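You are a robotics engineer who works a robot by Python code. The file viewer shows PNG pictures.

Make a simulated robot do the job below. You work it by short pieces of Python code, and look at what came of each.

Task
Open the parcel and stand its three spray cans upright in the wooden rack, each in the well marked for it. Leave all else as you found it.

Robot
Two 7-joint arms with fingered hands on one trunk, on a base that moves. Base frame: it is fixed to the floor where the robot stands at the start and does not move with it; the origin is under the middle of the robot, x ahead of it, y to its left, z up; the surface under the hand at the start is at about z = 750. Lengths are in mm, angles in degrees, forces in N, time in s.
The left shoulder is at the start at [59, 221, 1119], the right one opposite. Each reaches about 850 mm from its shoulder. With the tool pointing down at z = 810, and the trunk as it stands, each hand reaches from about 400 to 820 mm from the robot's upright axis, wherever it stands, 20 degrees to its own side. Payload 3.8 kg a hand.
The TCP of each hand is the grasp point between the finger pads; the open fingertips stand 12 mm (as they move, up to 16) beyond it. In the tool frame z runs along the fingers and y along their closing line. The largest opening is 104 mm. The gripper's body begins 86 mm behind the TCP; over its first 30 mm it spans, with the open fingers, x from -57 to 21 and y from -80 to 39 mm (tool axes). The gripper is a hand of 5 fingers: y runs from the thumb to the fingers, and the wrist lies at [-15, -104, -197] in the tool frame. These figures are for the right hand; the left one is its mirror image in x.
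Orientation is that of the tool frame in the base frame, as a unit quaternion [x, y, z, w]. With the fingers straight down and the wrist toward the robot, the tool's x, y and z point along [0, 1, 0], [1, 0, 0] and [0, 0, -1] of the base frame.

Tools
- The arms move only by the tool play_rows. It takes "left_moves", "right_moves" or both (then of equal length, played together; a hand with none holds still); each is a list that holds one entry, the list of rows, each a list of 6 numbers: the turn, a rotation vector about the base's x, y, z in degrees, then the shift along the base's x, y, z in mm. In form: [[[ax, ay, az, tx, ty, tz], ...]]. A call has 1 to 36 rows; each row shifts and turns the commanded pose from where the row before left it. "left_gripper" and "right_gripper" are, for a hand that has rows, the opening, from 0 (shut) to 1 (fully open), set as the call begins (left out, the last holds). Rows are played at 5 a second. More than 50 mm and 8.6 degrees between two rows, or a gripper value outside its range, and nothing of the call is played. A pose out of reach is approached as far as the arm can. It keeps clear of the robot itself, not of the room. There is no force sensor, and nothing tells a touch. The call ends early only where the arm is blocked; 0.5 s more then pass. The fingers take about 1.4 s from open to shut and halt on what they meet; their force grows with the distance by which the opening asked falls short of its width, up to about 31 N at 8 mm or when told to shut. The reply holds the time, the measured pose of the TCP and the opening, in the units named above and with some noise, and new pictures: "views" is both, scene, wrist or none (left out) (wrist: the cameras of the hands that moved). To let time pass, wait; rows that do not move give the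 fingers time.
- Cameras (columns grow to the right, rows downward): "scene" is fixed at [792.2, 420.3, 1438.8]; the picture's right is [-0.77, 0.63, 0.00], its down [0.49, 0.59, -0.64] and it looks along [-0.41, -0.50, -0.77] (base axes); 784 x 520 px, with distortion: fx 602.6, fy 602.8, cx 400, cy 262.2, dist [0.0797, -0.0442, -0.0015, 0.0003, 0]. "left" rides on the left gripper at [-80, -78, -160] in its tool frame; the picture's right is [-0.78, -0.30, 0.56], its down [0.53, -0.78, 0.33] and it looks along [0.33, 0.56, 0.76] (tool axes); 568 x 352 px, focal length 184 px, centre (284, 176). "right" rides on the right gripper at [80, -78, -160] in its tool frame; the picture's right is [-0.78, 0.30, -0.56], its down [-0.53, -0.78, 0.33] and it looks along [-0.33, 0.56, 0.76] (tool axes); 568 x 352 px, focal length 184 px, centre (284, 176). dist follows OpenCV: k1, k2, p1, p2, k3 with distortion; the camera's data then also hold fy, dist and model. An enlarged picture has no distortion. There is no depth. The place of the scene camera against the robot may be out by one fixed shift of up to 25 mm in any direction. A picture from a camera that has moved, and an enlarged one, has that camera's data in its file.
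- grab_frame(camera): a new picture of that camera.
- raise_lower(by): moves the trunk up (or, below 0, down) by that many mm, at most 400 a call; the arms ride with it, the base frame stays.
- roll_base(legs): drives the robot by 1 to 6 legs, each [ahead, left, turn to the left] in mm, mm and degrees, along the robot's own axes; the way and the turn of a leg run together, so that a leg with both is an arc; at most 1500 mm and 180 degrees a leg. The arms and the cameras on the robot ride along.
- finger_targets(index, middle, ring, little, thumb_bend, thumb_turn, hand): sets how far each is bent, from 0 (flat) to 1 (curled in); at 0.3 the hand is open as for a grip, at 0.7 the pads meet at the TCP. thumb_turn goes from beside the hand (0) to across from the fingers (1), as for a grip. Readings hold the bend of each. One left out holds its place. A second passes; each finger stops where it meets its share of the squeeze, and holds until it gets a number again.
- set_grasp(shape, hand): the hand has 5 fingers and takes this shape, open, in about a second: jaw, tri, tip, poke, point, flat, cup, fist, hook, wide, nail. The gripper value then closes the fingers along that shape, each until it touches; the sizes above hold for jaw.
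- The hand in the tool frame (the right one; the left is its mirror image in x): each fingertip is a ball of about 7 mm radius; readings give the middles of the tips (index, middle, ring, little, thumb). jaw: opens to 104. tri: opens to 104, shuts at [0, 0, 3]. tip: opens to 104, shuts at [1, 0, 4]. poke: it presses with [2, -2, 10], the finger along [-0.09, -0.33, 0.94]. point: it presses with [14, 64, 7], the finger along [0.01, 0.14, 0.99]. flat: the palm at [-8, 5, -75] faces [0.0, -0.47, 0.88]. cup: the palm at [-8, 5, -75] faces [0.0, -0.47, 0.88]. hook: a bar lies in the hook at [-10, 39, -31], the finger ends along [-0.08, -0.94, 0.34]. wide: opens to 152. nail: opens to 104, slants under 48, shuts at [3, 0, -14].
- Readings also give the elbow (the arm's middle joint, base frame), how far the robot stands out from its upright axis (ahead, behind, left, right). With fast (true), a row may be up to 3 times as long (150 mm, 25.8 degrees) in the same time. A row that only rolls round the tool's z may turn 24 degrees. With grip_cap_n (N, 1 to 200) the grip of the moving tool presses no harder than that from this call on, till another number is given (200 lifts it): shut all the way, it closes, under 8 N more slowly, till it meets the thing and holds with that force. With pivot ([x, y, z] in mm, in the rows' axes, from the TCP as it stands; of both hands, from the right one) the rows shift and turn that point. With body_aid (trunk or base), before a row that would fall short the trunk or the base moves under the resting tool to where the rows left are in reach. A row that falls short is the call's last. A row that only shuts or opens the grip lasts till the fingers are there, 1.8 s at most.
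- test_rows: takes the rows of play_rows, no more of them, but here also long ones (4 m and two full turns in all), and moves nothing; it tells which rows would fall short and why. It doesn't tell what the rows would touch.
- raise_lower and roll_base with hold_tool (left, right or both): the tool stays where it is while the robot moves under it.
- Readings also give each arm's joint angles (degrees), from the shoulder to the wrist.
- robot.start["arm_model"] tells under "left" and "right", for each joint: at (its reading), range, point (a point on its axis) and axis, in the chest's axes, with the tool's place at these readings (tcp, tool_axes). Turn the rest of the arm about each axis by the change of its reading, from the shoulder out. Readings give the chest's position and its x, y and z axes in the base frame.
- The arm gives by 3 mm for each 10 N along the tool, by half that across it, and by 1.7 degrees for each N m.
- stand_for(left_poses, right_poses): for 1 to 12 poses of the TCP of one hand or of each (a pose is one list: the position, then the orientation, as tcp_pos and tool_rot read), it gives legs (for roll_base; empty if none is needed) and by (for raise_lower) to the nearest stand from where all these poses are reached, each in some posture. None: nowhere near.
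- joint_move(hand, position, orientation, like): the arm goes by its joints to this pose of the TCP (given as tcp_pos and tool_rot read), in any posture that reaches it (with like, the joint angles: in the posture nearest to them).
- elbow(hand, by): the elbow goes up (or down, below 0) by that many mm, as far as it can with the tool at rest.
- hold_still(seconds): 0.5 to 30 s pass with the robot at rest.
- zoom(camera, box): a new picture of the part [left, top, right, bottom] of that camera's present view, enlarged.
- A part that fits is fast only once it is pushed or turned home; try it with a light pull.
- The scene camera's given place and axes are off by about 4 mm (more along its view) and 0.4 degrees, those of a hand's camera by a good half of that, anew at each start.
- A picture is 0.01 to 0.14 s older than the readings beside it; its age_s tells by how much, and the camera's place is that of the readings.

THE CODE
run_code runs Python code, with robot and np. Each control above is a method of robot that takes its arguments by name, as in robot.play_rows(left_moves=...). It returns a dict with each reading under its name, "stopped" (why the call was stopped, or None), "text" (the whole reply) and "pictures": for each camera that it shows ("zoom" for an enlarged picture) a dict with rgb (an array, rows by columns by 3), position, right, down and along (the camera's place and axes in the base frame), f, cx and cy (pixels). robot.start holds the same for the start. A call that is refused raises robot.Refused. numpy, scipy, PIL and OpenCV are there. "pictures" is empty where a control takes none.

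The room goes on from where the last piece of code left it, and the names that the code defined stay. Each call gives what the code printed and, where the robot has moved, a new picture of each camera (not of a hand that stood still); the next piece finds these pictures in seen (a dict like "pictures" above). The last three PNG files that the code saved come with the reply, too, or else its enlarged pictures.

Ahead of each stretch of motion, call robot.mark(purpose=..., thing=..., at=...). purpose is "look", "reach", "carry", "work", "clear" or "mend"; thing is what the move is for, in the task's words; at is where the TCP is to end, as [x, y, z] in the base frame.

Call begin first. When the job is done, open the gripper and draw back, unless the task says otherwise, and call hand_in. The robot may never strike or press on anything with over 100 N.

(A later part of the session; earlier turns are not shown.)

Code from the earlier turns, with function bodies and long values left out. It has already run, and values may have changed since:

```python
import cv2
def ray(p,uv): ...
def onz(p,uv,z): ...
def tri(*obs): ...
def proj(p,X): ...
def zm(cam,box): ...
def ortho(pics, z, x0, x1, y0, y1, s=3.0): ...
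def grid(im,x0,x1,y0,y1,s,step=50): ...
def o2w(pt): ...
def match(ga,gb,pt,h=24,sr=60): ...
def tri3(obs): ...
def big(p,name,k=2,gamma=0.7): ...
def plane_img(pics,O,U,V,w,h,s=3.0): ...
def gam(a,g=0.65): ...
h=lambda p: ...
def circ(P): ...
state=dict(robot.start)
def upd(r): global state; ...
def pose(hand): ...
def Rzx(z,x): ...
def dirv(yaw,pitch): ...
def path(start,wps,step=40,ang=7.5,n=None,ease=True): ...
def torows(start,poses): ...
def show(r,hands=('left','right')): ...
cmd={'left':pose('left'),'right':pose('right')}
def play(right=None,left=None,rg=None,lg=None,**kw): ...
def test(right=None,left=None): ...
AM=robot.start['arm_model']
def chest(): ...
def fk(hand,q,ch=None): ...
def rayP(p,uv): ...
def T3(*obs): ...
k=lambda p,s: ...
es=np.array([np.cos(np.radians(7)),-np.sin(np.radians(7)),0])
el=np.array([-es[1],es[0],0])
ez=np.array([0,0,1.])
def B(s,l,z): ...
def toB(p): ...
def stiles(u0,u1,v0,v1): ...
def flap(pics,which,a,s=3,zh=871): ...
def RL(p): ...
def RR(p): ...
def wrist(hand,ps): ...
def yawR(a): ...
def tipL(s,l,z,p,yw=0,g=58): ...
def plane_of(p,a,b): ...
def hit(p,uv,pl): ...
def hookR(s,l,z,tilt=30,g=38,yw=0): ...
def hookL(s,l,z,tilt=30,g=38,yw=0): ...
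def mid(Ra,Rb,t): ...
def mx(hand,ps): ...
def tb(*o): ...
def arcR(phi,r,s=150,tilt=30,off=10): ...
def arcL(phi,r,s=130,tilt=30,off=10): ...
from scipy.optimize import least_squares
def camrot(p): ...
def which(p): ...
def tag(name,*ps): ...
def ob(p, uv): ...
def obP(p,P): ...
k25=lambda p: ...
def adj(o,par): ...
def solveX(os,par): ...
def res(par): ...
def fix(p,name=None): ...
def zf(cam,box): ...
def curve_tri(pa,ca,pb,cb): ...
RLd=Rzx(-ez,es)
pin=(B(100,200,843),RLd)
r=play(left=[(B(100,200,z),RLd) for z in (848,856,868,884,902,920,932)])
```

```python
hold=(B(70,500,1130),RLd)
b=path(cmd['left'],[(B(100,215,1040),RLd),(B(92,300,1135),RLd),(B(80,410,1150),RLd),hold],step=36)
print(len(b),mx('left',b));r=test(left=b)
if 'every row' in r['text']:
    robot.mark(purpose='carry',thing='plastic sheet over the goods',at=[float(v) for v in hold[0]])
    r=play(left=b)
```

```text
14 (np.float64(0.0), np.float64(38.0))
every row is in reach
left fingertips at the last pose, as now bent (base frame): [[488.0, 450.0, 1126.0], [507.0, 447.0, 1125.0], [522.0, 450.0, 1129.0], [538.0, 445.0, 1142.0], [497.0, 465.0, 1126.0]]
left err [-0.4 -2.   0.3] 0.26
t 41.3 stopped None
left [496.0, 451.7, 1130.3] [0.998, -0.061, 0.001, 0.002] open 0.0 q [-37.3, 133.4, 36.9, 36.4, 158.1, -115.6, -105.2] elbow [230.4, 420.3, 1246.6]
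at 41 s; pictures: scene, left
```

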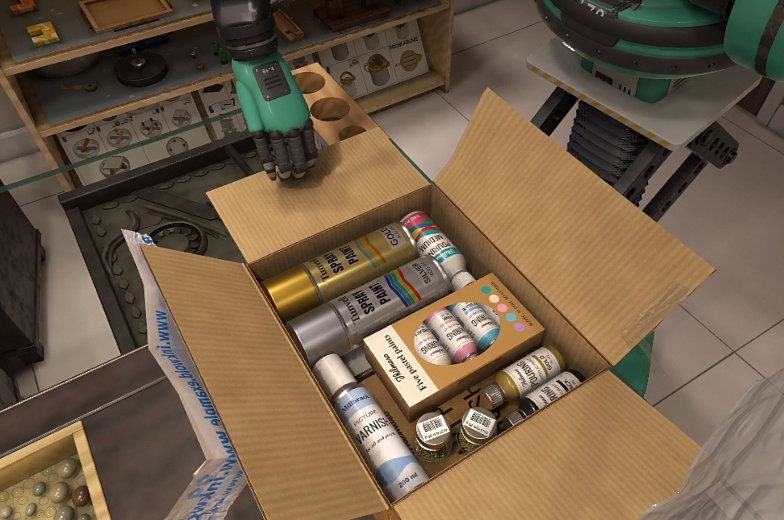

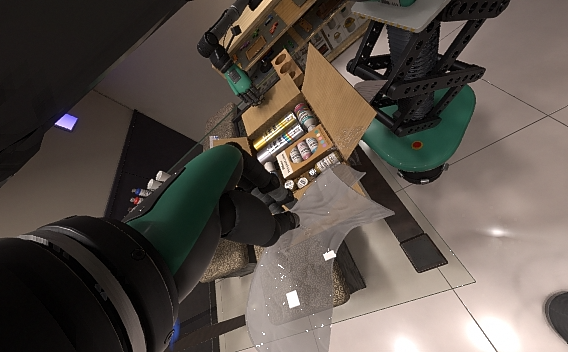

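```python
S8=fix(seen['scene'],'scene')
A1=zf('scene',[250,195,490,375]);big(A1,'a.png',2,0.85)
A2=zf('scene',[295,335,495,510]);big(A2,'b.png',2,0.85)
A3=zf('right',[245,0,410,160]);big(A3,'c.png',2.5,0.8)
A4=zf('left',[240,95,350,195])
```

```text
at 42 s; pictures: a.png, b.png, c.png
```

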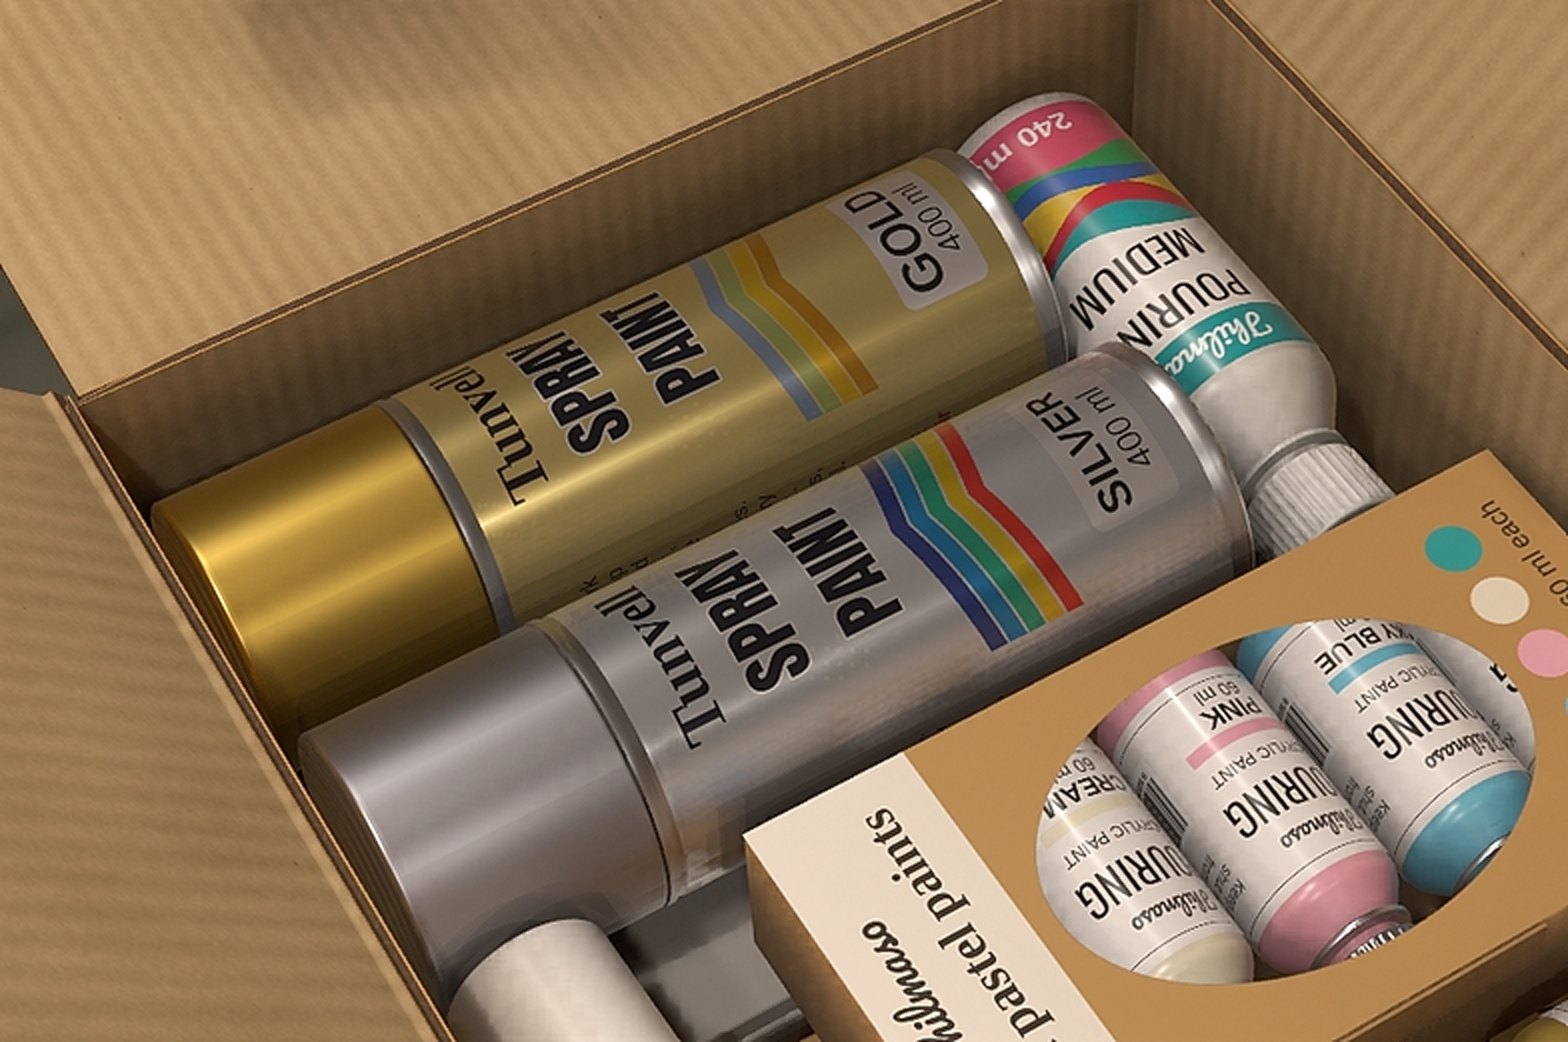

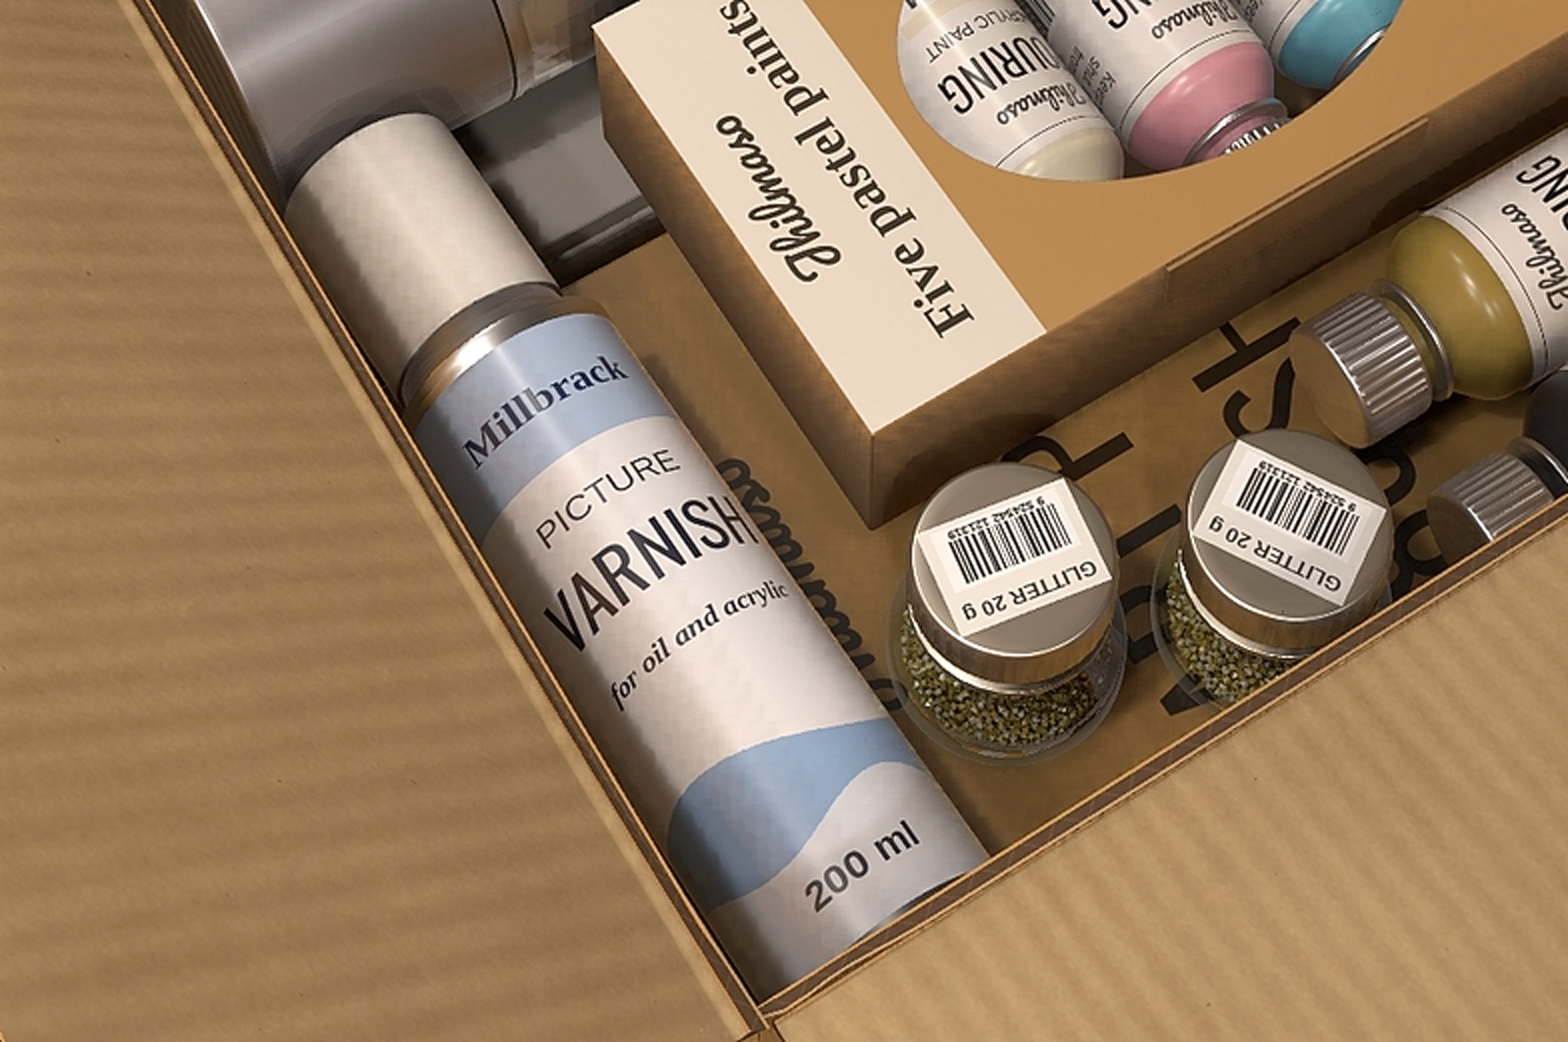

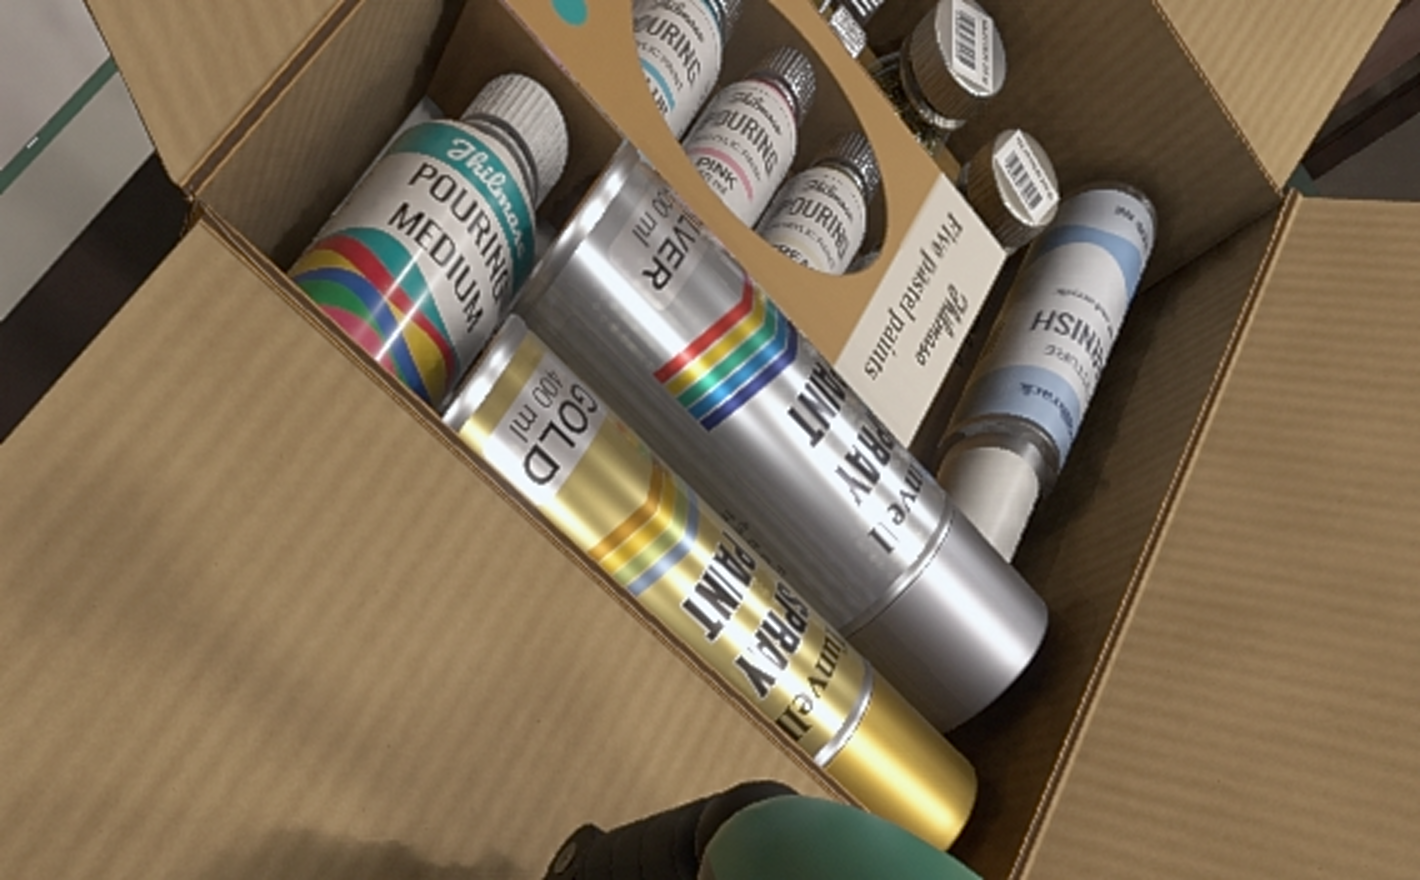

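```python
big(A4,'a.png',2.5,0.85)
def raydist(o,d,a,u):
    n=np.cross(d,u);return abs((a-o)@n)/np.linalg.norm(n)
def fitcyl(sil,surf,kind,x0,rfix=None):
    rs=[ray(p,uv) for p,uv in sil]
    def mk(x):
        if kind=='s': return B(160,x[0],x[1]),es*np.cos(x[2])+el*np.sin(x[2])
        return B(x[0],250,x[1]),el*np.cos(x[2])+es*np.sin(x[2])
    def f(x):
        a,u=mk(x);r=rfix or x[3]
        return [raydist(o,d,a,u)-r for o,d in rs]+[np.linalg.norm(np.cross(P-a,u))-r for P in surf]+[0.001*(x[3]-x0[3])]
    s=least_squares(f,x0);print(kind,s.x[:2],np.degrees(s.x[2]).round(1),'D',round(2*(rfix or s.x[3]),1),'res',s.fun);return mk(s.x)
sp=lambda a,b:tri((A1,h(a)),(A3,k25(b)))
ssurf=[sp((1082,607),(757,283)),sp((936,427),(655,376))]
gsurf=[sp((762,235),(590,551))]
for P in ssurf+gsurf: print(toB(P[0]),P[1])
sil=[(A1,h((545,620))),(A1,h((1085,353))),(A1,h((680,896))),(A1,h((745,863))),(A3,k25((645,158))),(A3,k25((945,495))),(A3,k25((1030,590))),(A3,k25((530,330))),(A3,k25((840,632)))]
silver=fitcyl(sil[:7],[P[0] for P in ssurf],'s',[108,820,0,32])
sil=[(A1,h((400,396))),(A1,h((915,160))),(A3,k25((530,333))),(A3,k25((865,662)))]
gold=fitcyl(sil,[P[0] for P in gsurf],'s',[40,820,0,32],32)
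sil=[(A2,h((615,328))),(A2,h((985,850))),(A3,k25((958,410))),(A3,k25((1065,203))),(A3,k25((1064,465))),(A3,k25((1155,225))),(A2,h((690,885)))]
varn=fitcyl(sil,[],'l',[243,815,0,22])
print('set corners',tb((A2,h((872,432))),(A3,k25((1009,254)))),tb((A2,h((870,528))),(A2,h((870,528)))) if 0 else '')
```

```text
[113.9 140.8 838.6] [6.0, 6.0]
[107.3  84.5 838.2] [0.0, 0.0]
[114.4  20.5 845. ] [1.1, 1.1]
s [110.2 818.8] -1.1 D 65.3 res [-1.2  1.2 -0.3 -0.3 -1.1 -0.9 -0.8  3.   0.4  0. ]
s [ 38.6 818.3] -0.3 D 64 res [-0.4 -0.   0.2 -0.3  0.4  0. ]
l [239.4 816.9] -0.8 D 41.1 res [ 0.   1.3  1.3 -2.5  1.1 -2.4  1.2 -0. ]
set corners (array([195.4, 248. , 831.4]), [1.1, 1.1])
at 42 s; pictures: a.png
```

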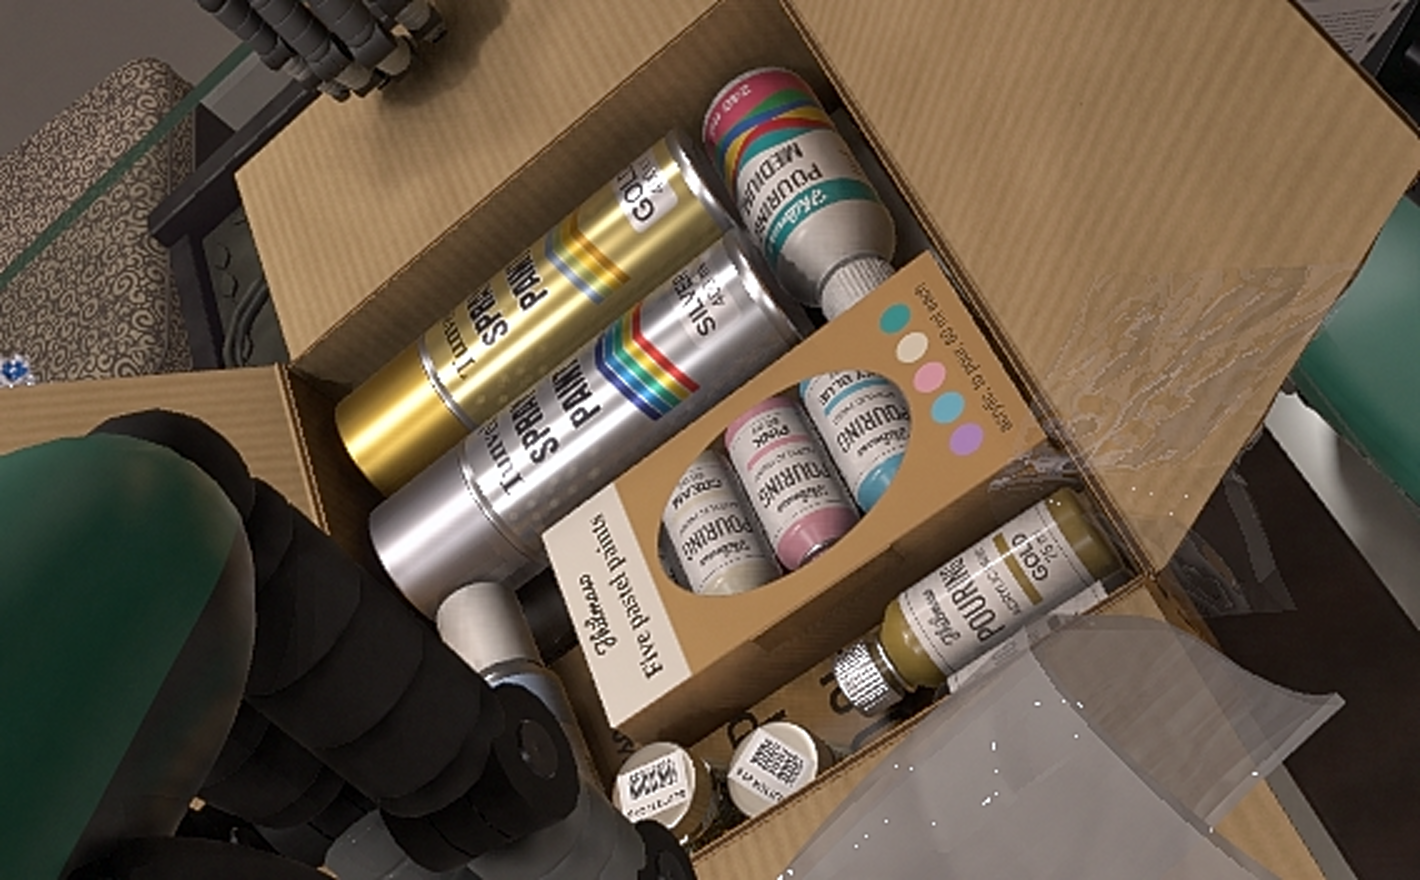

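```python
def cylhit(p,uv,cyl,r):
    o,d=ray(p,uv);a,u=cyl;w=o-a;w=w-u*(w@u);dd=d-u*(d@u)
    A=dd@dd;Bq=2*w@dd;C=w@w-r*r;t=(-Bq-np.sqrt(max(Bq*Bq-4*A*C,0)))/(2*A);return o+t*d
print('silver base',toB(cylhit(A1,h((1205,425)),silver,32.5)),'rim',toB(cylhit(A1,h((625,710)),silver,32.5)),'top',toB(cylhit(A1,h((352,820)),silver,32)))
print('silver base',toB(cylhit(A3,k25((572,212)),silver,32.5)),'top',toB(cylhit(A3,k25((1020,670)),silver,32)))
print('gold base',toB(cylhit(A1,h((1015,210)),gold,32.5)),'top',toB(cylhit(A1,h((200,575)),gold,32)))
print('varnish top',toB(cylhit(A2,h((345,137)),varn,17)),'shoulder',toB(cylhit(A2,h((500,330)),varn,21)),'base',toB(cylhit(A3,k25((1120,183)),varn,21)))
WELL={'varnish':np.array([338.9,-250.5,802.3]),'silver':np.array([327.9,-330.9,802.3]),'gold':np.array([316.2,-420.8,802.3])}
RN=Rzx(-ez,es)
def Rup(yaw): return Rzx(dirv(yaw,0),ez)
p0,Q0=cmd['right']
Rm=Rzx(-ez,el)
for yaw in (0,20,35):
    w=WELL['silver'];pl_=w-dirv(yaw,0)*23
    ps=[(B(150,-130,1000),mid(Q0,Rm,0.4)),(B(155,-20,1000),Rm),(B(160,90,950),mid(Rm,RN,0.8)),(B(165,110,900),RN),(B(165,110,841),RN),(B(165,110,960),RN),(B(140,-50,1060),mid(RN,Rup(yaw),0.45)),(pl_+[30,40,230],mid(RN,Rup(yaw),0.9)),(pl_+[0,0,150],Rup(yaw)),(pl_+[0,0,60],Rup(yaw))]
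    print(yaw);r=test(right=ps)
```

```text
silver base [ 63.7 122.8 849.5] rim [203.4 120.6 849.3] top [261.  115.3 850. ]
silver base [ 63.7  95.1 846.5] top [259.4  95.4 848.1]
gold base [ 63.5  48.5 849.4] top [260.8  44.3 849.7]
varnish top [245.2 145.6 833.4] shoulder [241.4 198.6 837.9] base [225.3 320.5 833.4]
0
right hand would fall short: row 7, 8, 9, 10 (row 7: joint 1, 7 at its end (1 is at the shoulder); short by 29.0 mm and 7.0 degrees; another posture of the arm reaches the last pose; with body_aid the robot looks for a place from which the rows are in reach)
right fingertips at the last pose, as now bent (base frame): [[308.0, -371.0, 868.0], [308.0, -371.0, 851.0], [305.0, -372.0, 834.0], [292.0, -373.0, 820.0], [307.0, -293.0, 862.0]]
20
right hand would fall short: row 7, 8, 9, 10 (row 7: joint 1, 7 at its end (1 is at the shoulder); short by 29.0 mm and 7.0 degrees; another posture of the arm reaches the last pose; with body_aid the robot looks for a place from which the rows are in reach)
right fingertips at the last pose, as now bent (base frame): [[322.0, -375.0, 868.0], [322.0, -375.0, 851.0], [320.0, -377.0, 834.0], [308.0, -382.0, 820.0], [295.0, -302.0, 862.0]]
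35
right hand would fall short: row 8, 9, 10 (row 8: joint 4, 7 at its end (1 is at the shoulder); short by 196.0 mm and 33.0 degrees; another posture of the arm reaches the last pose; with body_aid the robot looks for a place from which the rows are in reach)
right fingertips at the last pose, as now bent (base frame): [[333.0, -375.0, 868.0], [333.0, -375.0, 851.0], [331.0, -377.0, 834.0], [321.0, -386.0, 820.0], [288.0, -311.0, 862.0]]
at 42 s; pictures: scene
```

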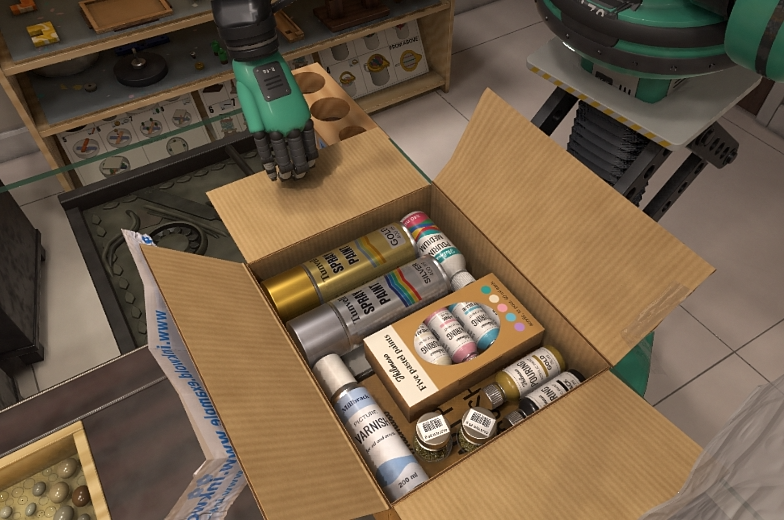

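```python
RNG={hd:np.array(AM[hd]['range']) for hd in AM}
def jac(hand,q,ch=None):
    m=AM[hand];c,C=ch or chest();R=np.eye(3);t=np.zeros(3);ps=[];ax=[]
    for i in range(7):
        p=np.array(m['point'][i]);a=np.array(m['axis'][i]);a=a/np.linalg.norm(a)
        ps.append(c+C@(R@p+t));ax.append(C@R@a)
        Q=cv2.Rodrigues(a*np.radians(q[i]-m['at'][i]))[0];t=R@(p-Q@p)+t;R=R@Q
    P=c+C@(R@np.array(m['tcp'])+t);RR_=C@R@np.array(m['tool_axes']).T
    J=np.array([np.r_[np.cross(a,P-p),a*200] for p,a in zip(ps,ax)]).T
    return P,RR_,J,np.array(ps)
def ik(hand,p,R,q0,ch=None,it=60,wn=0.15):
    q=np.array(q0,float);rg=RNG[hand];midq=rg.mean(1);half=(rg[:,1]-rg[:,0])/2;Rm_=R.as_matrix()
    for i in range(it):
        P,RR_,J,ps=jac(hand,q,ch)
        e=np.r_[p-P,200*cv2.Rodrigues(Rm_@RR_.T)[0].ravel()]
        n=np.linalg.norm(e);e=e*min(1,60/max(n,1e-9))
        u=(q-midq)/half;Wi=np.diag(np.clip(1-u**8,0.02,1))
        Jp=Wi@J.T@np.linalg.inv(J@Wi@J.T+25*np.eye(6))
        g=-(u**7)*wn*(i<it-10)
        dq=Jp@e+(np.eye(7)-Jp@J)@g
        q=np.clip(q+np.degrees(dq),rg[:,0],rg[:,1])
    P,RR_,J,ps=jac(hand,q,ch)
    return q,np.linalg.norm(np.r_[p-P,200*cv2.Rodrigues(Rm_@RR_.T)[0].ravel()]),ps
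def sim(hand,start,wps,q0,ch=None,pr=True):
    q=np.array(q0,float);cur=start;worst=0
    for w in wps:
        for p,R in path(cur,[w],ease=False):
            q,e,ps=ik(hand,p,R,q,ch,it=16,wn=0.08);worst=max(worst,e)
        cur=w
        if pr: print(w[0].round(),q.round(),'err',round(e,1),'elbow',ps[3].round(),'wrist',ps[5].round())
    return q,worst
pk=[(B(150,-130,1000),mid(Q0,Rm,0.4)),(B(155,-20,1000),Rm),(B(160,90,950),mid(Rm,RN,0.8)),(B(165,110,900),RN),(B(165,110,841),RN),(B(165,110,960),RN)]
qp,_=sim('right',cmd['right'],pk,state['right_joint angles'])
for yaw in (40,65):
    w=WELL['silver'];pl_=w-dirv(yaw,0)*23
    ps=[(B(170,-60,1040),mid(RN,Rup(yaw),0.45)),(pl_+[90,40,200],mid(RN,Rup(yaw),0.9)),(pl_+[0,0,130],Rup(yaw)),(pl_+[0,0,60],Rup(yaw))]
    print(yaw);sim('right',pk[-1],ps,qp);r=test(right=pk+ps)
```

```text
[ 499. -181. 1000.] [ 91.  56. -63. 109.  86. -85.   3.] err 0.0 elbow [ 244. -449. 1103.] wrist [ 458. -225. 1215.]
[ 517.  -73. 1000.] [102.  39. -79. 114.  60. -94.  78.] err 0.0 elbow [ 306. -380. 1134.] wrist [ 412.  -75. 1197.]
[536.  36. 950.] [ 121.  -12. -117.   59.  102. -105.  140.] err 0.0 elbow [ 326. -137. 1209.] wrist [ 501.  135. 1147.]
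[543.  55. 900.] [ 103.  -23. -107.   30.   87. -115.  145.] err 3.0 elbow [ 318.  -81. 1125.] wrist [ 543.  158. 1097.]
[543.  55. 841.] [  91.  -23.  -92.   25.   64. -114.  144.] err 18.1 elbow [ 314.  -80. 1078.] wrist [ 551.  145. 1037.]
[543.  55. 960.] [ 114.  -23. -118.   30.  104. -115.  143.] err 14.8 elbow [ 314.  -83. 1168.] wrist [ 550.  147. 1160.]
40
[ 527. -114. 1040.] [ 170.   10. -147.  121.   98.  -54.  172.] err 21.3 elbow [ 182. -255. 1383.] wrist [ 376.  -71. 1191.]
[ 400. -306. 1002.] [ 113.  144. -129.  144.  -10.  -19.  156.] err 130.3 elbow [-154. -410. 1050.] wrist [ 169. -403.  987.]
[ 310. -346.  932.] [  80.  133. -133.  141.   70.   47.   73.] err 0.0 elbow [-121. -448. 1162.] wrist [  92. -392.  917.]
[ 310. -346.  862.] [  67.  108. -134.  129.   83.   70.   64.] err 0.0 elbow [  -9. -505. 1140.] wrist [  92. -392.  847.]
right hand would fall short: row 8, 9, 10 (row 8: joint 4, 7 at its end (1 is at the shoulder); short by 160.0 mm and 31.0 degrees; another posture of the arm reaches the last pose; with body_aid the robot looks for a place from which the rows are in reach)
right fingertips at the last pose, as now bent (base frame): [[337.0, -374.0, 868.0], [337.0, -374.0, 851.0], [335.0, -377.0, 834.0], [326.0, -386.0, 820.0], [286.0, -315.0, 862.0]]
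65
[ 527. -114. 1040.] [ 137.   46. -113.  124.   71.  -80.  162.] err 0.0 elbow [ 243. -414. 1243.] wrist [ 375. -115. 1204.]
[ 408. -312. 1002.] [ 74. 125. -94. 138.  60.  19. 108.] err 0.0 elbow [ -68. -478. 1178.] wrist [ 218. -428. 1024.]
[ 318. -352.  932.] [  62.  121. -110.  124.   49.   57.  104.] err 0.0 elbow [ -47. -485. 1188.] wrist [ 140. -486.  917.]
[ 318. -352.  862.] [  60.  107. -117.  114.   55.   64.   94.] err 0.0 elbow [   6. -508. 1147.] wrist [ 140. -486.  847.]
right hand would fall short: row 8, 9, 10 (row 8: joint 4 at its end (1 is at the shoulder); short by 157.0 mm and 33.0 degrees; another posture of the arm reaches the last pose; with body_aid the robot looks for a place from which the rows are in reach)
right fingertips at the last pose, as now bent (base frame): [[353.0, -366.0, 868.0], [353.0, -366.0, 851.0], [353.0, -369.0, 834.0], [348.0, -381.0, 820.0], [282.0, -334.0, 862.0]]
at 42 s; pictures: scene
```

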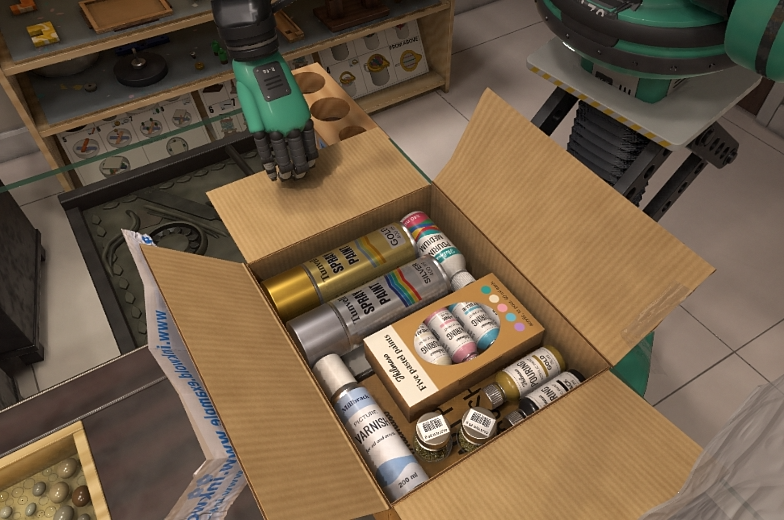

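```python
RT=Rzx(-ez,-es)
def Rdn(yaw): return Rzx(dirv(yaw,0),-ez)
pk2=[(B(150,-130,1000),mid(Q0,RT,0.4)),(B(155,-20,1000),RT),(B(150,110,920),RT),(B(150,110,841),RT),(B(150,110,960),RT)]
qp,_=sim('right',cmd['right'],pk2,state['right_joint angles'])
for yaw in (-30,-10,10,30):
    w=WELL['silver'];pl_=w-dirv(yaw,0)*23
    ps=[(B(170,-120,1030),mid(RT,Rdn(yaw),0.45)),(pl_+[120,10,190],mid(RT,Rdn(yaw),0.9)),(pl_+[0,0,120],Rdn(yaw)),(pl_+[0,0,45],Rdn(yaw))]
    print(yaw);sim('right',pk2[-1],ps,qp);r=test(right=pk2+ps)
```

```text
[ 499. -181. 1000.] [ 90.  51. -61.  97. 102. -92. -37.] err 0.0 elbow [ 263. -432. 1097.] wrist [ 506. -244. 1215.]
[ 517.  -73. 1000.] [ 88.  41. -62.  94. 102. -79. -32.] err 0.0 elbow [ 296. -392. 1085.] wrist [ 520. -178. 1197.]
[528.  57. 920.] [ 86.  22. -71.  84.  91. -68. -27.] err 0.0 elbow [ 334. -306. 1059.] wrist [ 530.  -49. 1117.]
[528.  57. 841.] [ 79.  22. -74.  82.  88. -62. -31.] err 0.0 elbow [ 325. -305. 1024.] wrist [ 530.  -49. 1038.]
[528.  57. 960.] [ 89.  22. -69.  83.  93. -72. -25.] err 0.0 elbow [ 338. -303. 1076.] wrist [ 530.  -49. 1157.]
-30
[ 520. -174. 1030.] [ 90.  68. -65. 127.  72. -62. -26.] err 0.0 elbow [ 194. -482. 1109.] wrist [ 382. -226. 1198.]
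[ 428. -309.  992.] [  87.  122. -103.  144.  -31.  -29.   22.] err 137.7 elbow [ -69. -484. 1143.] wrist [ 223. -386. 1025.]
[ 308. -319.  922.] [  68.  125. -133.  144. -103.  -56.   54.] err 81.2 elbow [ -77. -473. 1182.] wrist [  73. -360.  911.]
[ 308. -319.  847.] [  55.   98. -128.  139.  -94.  -77.   47.] err 0.0 elbow [  35. -513. 1117.] wrist [  85. -311.  862.]
right hand would fall short: row 7, 8, 9 (row 7: joint 4 at its end (1 is at the shoulder); short by 104.0 mm and 26.0 degrees; another posture of the arm reaches the last pose; with body_aid the robot looks for a place from which the rows are in reach)
right fingertips at the last pose, as now bent (base frame): [[329.0, -290.0, 841.0], [329.0, -290.0, 858.0], [327.0, -288.0, 875.0], [317.0, -281.0, 889.0], [290.0, -357.0, 847.0]]
-10
[ 520. -174. 1030.] [ 84.  72. -59. 125.  83. -54. -41.] err 0.0 elbow [ 174. -491. 1102.] wrist [ 390. -259. 1191.]
[ 425. -317.  992.] [  93.  125. -104.  144.   36.   10.  -47.] err 14.5 elbow [ -86. -475. 1130.] wrist [ 219. -395. 1037.]
[ 305. -327.  922.] [  78.  137. -129.  143.   35.   44.  -79.] err 0.0 elbow [-131. -436. 1175.] wrist [  93. -395.  937.]
[ 305. -327.  847.] [  74.  115. -137.  131.   52.   57. -100.] err 0.0 elbow [ -42. -495. 1146.] wrist [  93. -395.  862.]
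right hand would fall short: row 7, 8, 9 (row 7: joint 4 at its end (1 is at the shoulder); short by 78.0 mm and 18.0 degrees; another posture of the arm reaches the last pose; with body_aid the robot looks for a place from which the rows are in reach)
right fingertips at the last pose, as now bent (base frame): [[315.0, -292.0, 841.0], [315.0, -292.0, 858.0], [312.0, -291.0, 875.0], [299.0, -287.0, 889.0], [300.0, -369.0, 847.0]]
10
[ 520. -174. 1030.] [ 77.  74. -54. 121.  98. -51. -59.] err 0.0 elbow [ 163. -495. 1094.] wrist [ 405. -289. 1183.]
[ 425. -325.  992.] [ 133.  131. -126.  130.  141.  -43. -157.] err 0.0 elbow [ -78. -456. 1009.] wrist [ 251. -458. 1036.]
[ 305. -335.  922.] [ 126.  147. -129.  131.  142.  -66. -172.] err 67.6 elbow [-141. -399. 1000.] wrist [ 180. -466.  969.]
[ 305. -335.  847.] [ 132.  147. -139.  122.  135.  -69. -172.] err 74.8 elbow [-127. -396.  975.] wrist [ 186. -478.  911.]
right hand would fall short: row 9 (row 9: the arm would meet the robot's body; short by 3.0 mm and 0.0 degrees; another posture of the arm reaches the last pose; with body_aid the robot looks for a place from which the rows are in reach)
right fingertips at the last pose, as now bent (base frame): [[302.0, -299.0, 841.0], [302.0, -299.0, 858.0], [298.0, -298.0, 875.0], [285.0, -299.0, 889.0], [314.0, -376.0, 847.0]]
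30
[ 520. -174. 1030.] [ 70.  72. -47. 115. 112. -53. -76.] err 0.0 elbow [ 164. -493. 1082.] wrist [ 426. -316. 1175.]
[ 428. -332.  992.] [ 149.  124. -135.  113.  147.  -68. -161.] err 0.0 elbow [ -21. -475.  996.] wrist [ 304. -514. 1032.]
[ 308. -342.  922.] [ 144.  147. -131.  116.  140.  -90. -172.] err 19.5 elbow [ -95. -399.  944.] wrist [ 206. -533.  954.]
[ 308. -342.  847.] [ 150.  147. -138.  107.  131.  -95. -172.] err 45.0 elbow [ -75. -397.  926.] wrist [ 220. -543.  904.]
every row is in reach
right fingertips at the last pose, as now bent (base frame): [[291.0, -309.0, 841.0], [291.0, -309.0, 858.0], [288.0, -310.0, 875.0], [277.0, -316.0, 889.0], [330.0, -377.0, 847.0]]
at 42 s; pictures: scene
```

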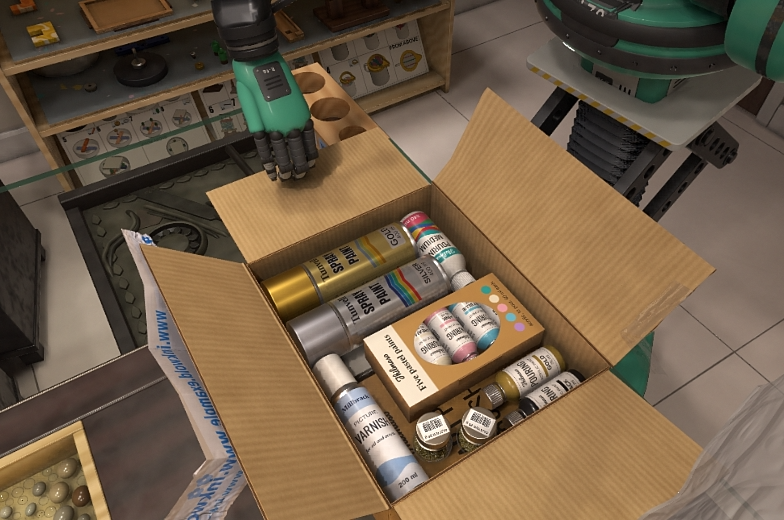

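```python
import time
def tq(ps,shift=(0,0,0)):
    ps=[(p-np.array(shift,float),R) for p,R in ps]
    r=robot.test_rows(right_moves=[torows(cmd['right'],ps)]);t=r['text'].split('\n')[0]
    return 'ok' if 'every row' in t else t.replace('right hand would fall short: ','')[:75]
def nat_chain(yaw,w,l=110):
    pl_=w-dirv(yaw,0)*23;Ru=Rup(yaw)
    return [(B(150,-130,1000),mid(Q0,Rm,0.4)),(B(155,-20,1000),Rm),(B(160,l-20,950),mid(Rm,RN,0.8)),(B(160,l,900),RN),(B(160,l,841),RN),(B(160,l,950),RN),
      (B(170,-60,1030),mid(RN,Ru,0.35)),(B(150,-230,1020),mid(RN,Ru,0.75)),(pl_+[40,0,150],Ru),(pl_+[0,0,120],Ru),(pl_+[0,0,60],Ru)]
def dn_chain(yaw,w,l=110):
    pl_=w-dirv(yaw,0)*23;Ru=Rdn(yaw)
    return [(B(150,-130,1000),mid(Q0,RT,0.4)),(B(155,-20,1000),RT),(B(150,l,920),RT),(B(150,l,841),RT),(B(150,l,950),RT),
      (B(170,-60,1030),mid(RT,Ru,0.3)),(B(150,-230,1020),mid(RT,Ru,0.7)),(pl_+[40,0,140],Ru),(pl_+[0,0,110],Ru),(pl_+[0,0,45],Ru)]
t0=time.time()
for sh in [(0,110,0),(-50,110,0),(0,110,80)]:
    for yaw in (20,45,65): print(sh,'nat',yaw,tq(nat_chain(yaw,WELL['silver']),sh))
    for yaw in (-30,-10,15): print(sh,'dn',yaw,tq(dn_chain(yaw,WELL['silver']),sh))
print(time.time()-t0)
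```

```text
(0, 110, 0) nat 20 row 9, 10, 11 (row 9: joint 4 at its end (1 is at the shoulder); short by 1
(0, 110, 0) nat 45 ok
(0, 110, 0) nat 65 ok
(0, 110, 0) dn -30 ok
(0, 110, 0) dn -10 ok
(0, 110, 0) dn 15 ok
(-50, 110, 0) nat 20 row 9, 10, 11 (row 9: joint 2, 7 at its end (1 is at the shoulder); short b
(-50, 110, 0) nat 45 ok
(-50, 110, 0) nat 65 ok
(-50, 110, 0) dn -30 ok
(-50, 110, 0) dn -10 ok
(-50, 110, 0) dn 15 ok
(0, 110, 80) nat 20 row 9, 10, 11 (row 9: joint 2, 3, 7 at its end (1 is at the shoulder); shor
(0, 110, 80) nat 45 row 11 (row 11: joint 2, 3 at its end (1 is at the shoulder); short by 38.0
(0, 110, 80) nat 65 ok
(0, 110, 80) dn -30 ok
(0, 110, 80) dn -10 row 9, 10 (row 9: the arm would meet the robot's body; short by 6.0 mm and 
(0, 110, 80) dn 15 row 9, 10 (row 9: joint 6, 7 at its end (1 is at the shoulder); short by 6.
17.054511785507202
at 42 s; pictures: scene
```

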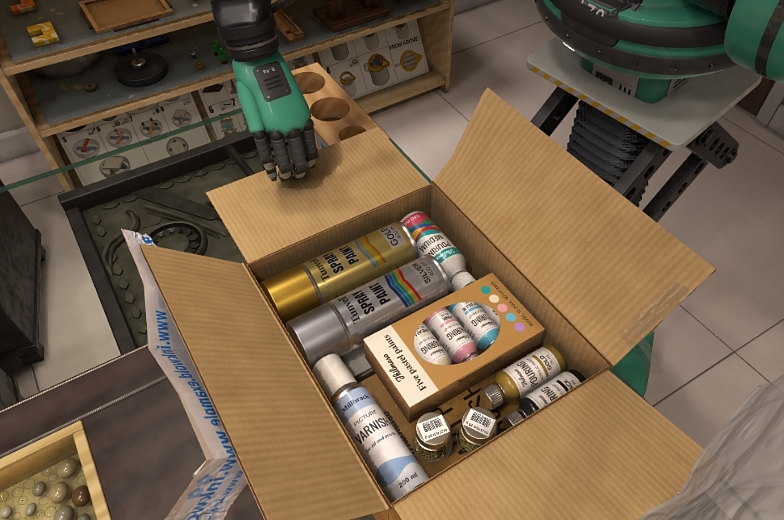

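```python
for sh in [(0,110,0),(-30,110,0)]:
  for nm,l in (('gold',70),('varnish',110)):
    for yaw in (-25,-8,10): print(sh,nm,'dn',yaw,tq(dn_chain(yaw,WELL[nm],l),sh))
c,C=chest()
for yaw in (-25,-8,10):
    print(yaw);sim('right',cmd['right'],dn_chain(yaw,WELL['silver'])[2:],state['right_joint angles'],(c+[-15,110,0],C))
L8=fix(robot.grab_frame(camera='left')['pictures']['left'],'left')
big(zm('left',[330,60,568,352]),'a.png',2.5,0.8)
print('leg top',onz(L8,(421,253),738));print('base',[onz(L8,p,250).round() for p in [(475,95),(452,160),(405,172),(375,140)]],state['stands out'])
```

```text
(0, 110, 0) gold dn -25 row 8, 9, 10 (row 8: joint 2, 7 at its end (1 is at the shoulder); short by
(0, 110, 0) gold dn -8 ok
(0, 110, 0) gold dn 10 row 10 (row 10: joint 6, 7 at its end (1 is at the shoulder); short by 16.0
(0, 110, 0) varnish dn -25 row 8, 9, 10 (row 8: joint 4 at its end (1 is at the shoulder); short by 93
(0, 110, 0) varnish dn -8 row 10 (row 10: the arm would meet the robot's body; short by 27.0 mm and 0
(0, 110, 0) varnish dn 10 ok
(-30, 110, 0) gold dn -25 row 8, 9, 10 (row 8: joint 2, 7 at its end (1 is at the shoulder); short by
(-30, 110, 0) gold dn -8 ok
(-30, 110, 0) gold dn 10 row 10 (row 10: joint 6, 7 at its end (1 is at the shoulder); short by 11.0
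(-30, 110, 0) varnish dn -25 row 8, 9, 10 (row 8: joint 4 at its end (1 is at the shoulder); short by 59
(-30, 110, 0) varnish dn -8 row 10 (row 10: the arm would meet the robot's body; short by 16.0 mm and 0
(-30, 110, 0) varnish dn 10 ok
-25
[528.  57. 920.] [ 81.  36. -64.  87.  96. -73. -37.] err 0.0 elbow [ 288. -261. 1050.] wrist [ 530.  -49. 1117.]
[528.  57. 841.] [ 74.  36. -67.  85.  93. -67. -42.] err 0.0 elbow [ 278. -259. 1019.] wrist [ 530.  -49. 1038.]
[528.  57. 950.] [ 84.  36. -63.  87.  97. -76. -36.] err 0.0 elbow [ 292. -259. 1062.] wrist [ 530.  -49. 1147.]
[ 527. -114. 1030.] [ 84.  66. -55. 109.  94. -70. -47.] err 0.0 elbow [ 184. -368. 1097.] wrist [ 433. -191. 1218.]
[ 487. -281. 1020.] [ 73. 112. -66. 129.  99. -16. -78.] err 0.0 elbow [ -24. -392. 1168.] wrist [ 294. -316. 1128.]
[ 347. -321.  942.] [ 126.  147. -130.  138.  139.  -27. -172.] err 91.0 elbow [-157. -289. 1001.] wrist [ 171. -319.  986.]
[ 307. -321.  912.] [ 120.  147. -132.  139.  140.  -36. -172.] err 146.9 elbow [-167. -288. 1020.] wrist [ 158. -314.  971.]
[ 307. -321.  847.] [ 127.  147. -140.  130.  135.  -38. -172.] err 136.0 elbow [-154. -286.  993.] wrist [ 165. -329.  925.]
-8
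[528.  57. 920.] [ 81.  36. -64.  87.  96. -73. -37.] err 0.0 elbow [ 288. -261. 1050.] wrist [ 530.  -49. 1117.]
[528.  57. 841.] [ 74.  36. -67.  85.  93. -67. -42.] err 0.0 elbow [ 278. -259. 1019.] wrist [ 530.  -49. 1038.]
[528.  57. 950.] [ 84.  36. -63.  87.  97. -76. -36.] err 0.0 elbow [ 292. -259. 1062.] wrist [ 530.  -49. 1147.]
[ 527. -114. 1030.] [ 81.  67. -52. 107.  99. -68. -54.] err 0.0 elbow [ 179. -370. 1092.] wrist [ 439. -208. 1213.]
[ 487. -281. 1020.] [  85.  110.  -77.  120.  142.  -27. -126.] err 0.0 elbow [ -21. -396. 1144.] wrist [ 305. -361. 1123.]
[ 345. -328.  942.] [ 133.  147. -125.  124.  143.  -51. -172.] err 45.8 elbow [-141. -290.  979.] wrist [ 170. -401.  982.]
[ 305. -328.  912.] [ 129.  147. -126.  124.  143.  -57. -172.] err 83.9 elbow [-149. -290.  990.] wrist [ 161. -400.  972.]
[ 305. -328.  847.] [ 135.  147. -133.  116.  137.  -60. -172.] err 87.4 elbow [-134. -288.  968.] wrist [ 168. -411.  926.]
10
[528.  57. 920.] [ 81.  36. -64.  87.  96. -73. -37.] err 0.0 elbow [ 288. -261. 1050.] wrist [ 530.  -49. 1117.]
[528.  57. 841.] [ 74.  36. -67.  85.  93. -67. -42.] err 0.0 elbow [ 278. -259. 1019.] wrist [ 530.  -49. 1038.]
[528.  57. 950.] [ 84.  36. -63.  87.  97. -76. -36.] err 0.0 elbow [ 292. -259. 1062.] wrist [ 530.  -49. 1147.]
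[ 527. -114. 1030.] [ 78.  67. -49. 104. 105. -69. -62.] err 0.0 elbow [ 178. -371. 1086.] wrist [ 447. -225. 1207.]
[ 487. -281. 1020.] [  93.  105.  -84.  109.  155.  -44. -143.] err 0.0 elbow [  -1. -401. 1128.] wrist [ 328. -405. 1117.]
[ 345. -335.  942.] [ 147.  147. -125.  108.  140.  -77. -172.] err 4.6 elbow [-100. -290.  937.] wrist [ 173. -473.  962.]
[ 305. -335.  912.] [ 144.  147. -124.  107.  140.  -82. -172.] err 33.3 elbow [-112. -291.  947.] wrist [ 160. -476.  958.]
[ 305. -335.  847.] [ 150.  147. -129.  100.  133.  -86. -172.] err 51.6 elbow [ -91. -289.  929.] wrist [ 172. -487.  918.]
leg top [414.6 537.9 738. ]
base [array([-255.,  103.,  250.]), array([ 34., 289., 250.]), array([205., 213., 250.]), array([184., -37., 250.])] [567.0, 317.0, 609.0, 510.0]
at 42 s; pictures: scene, a.png
```

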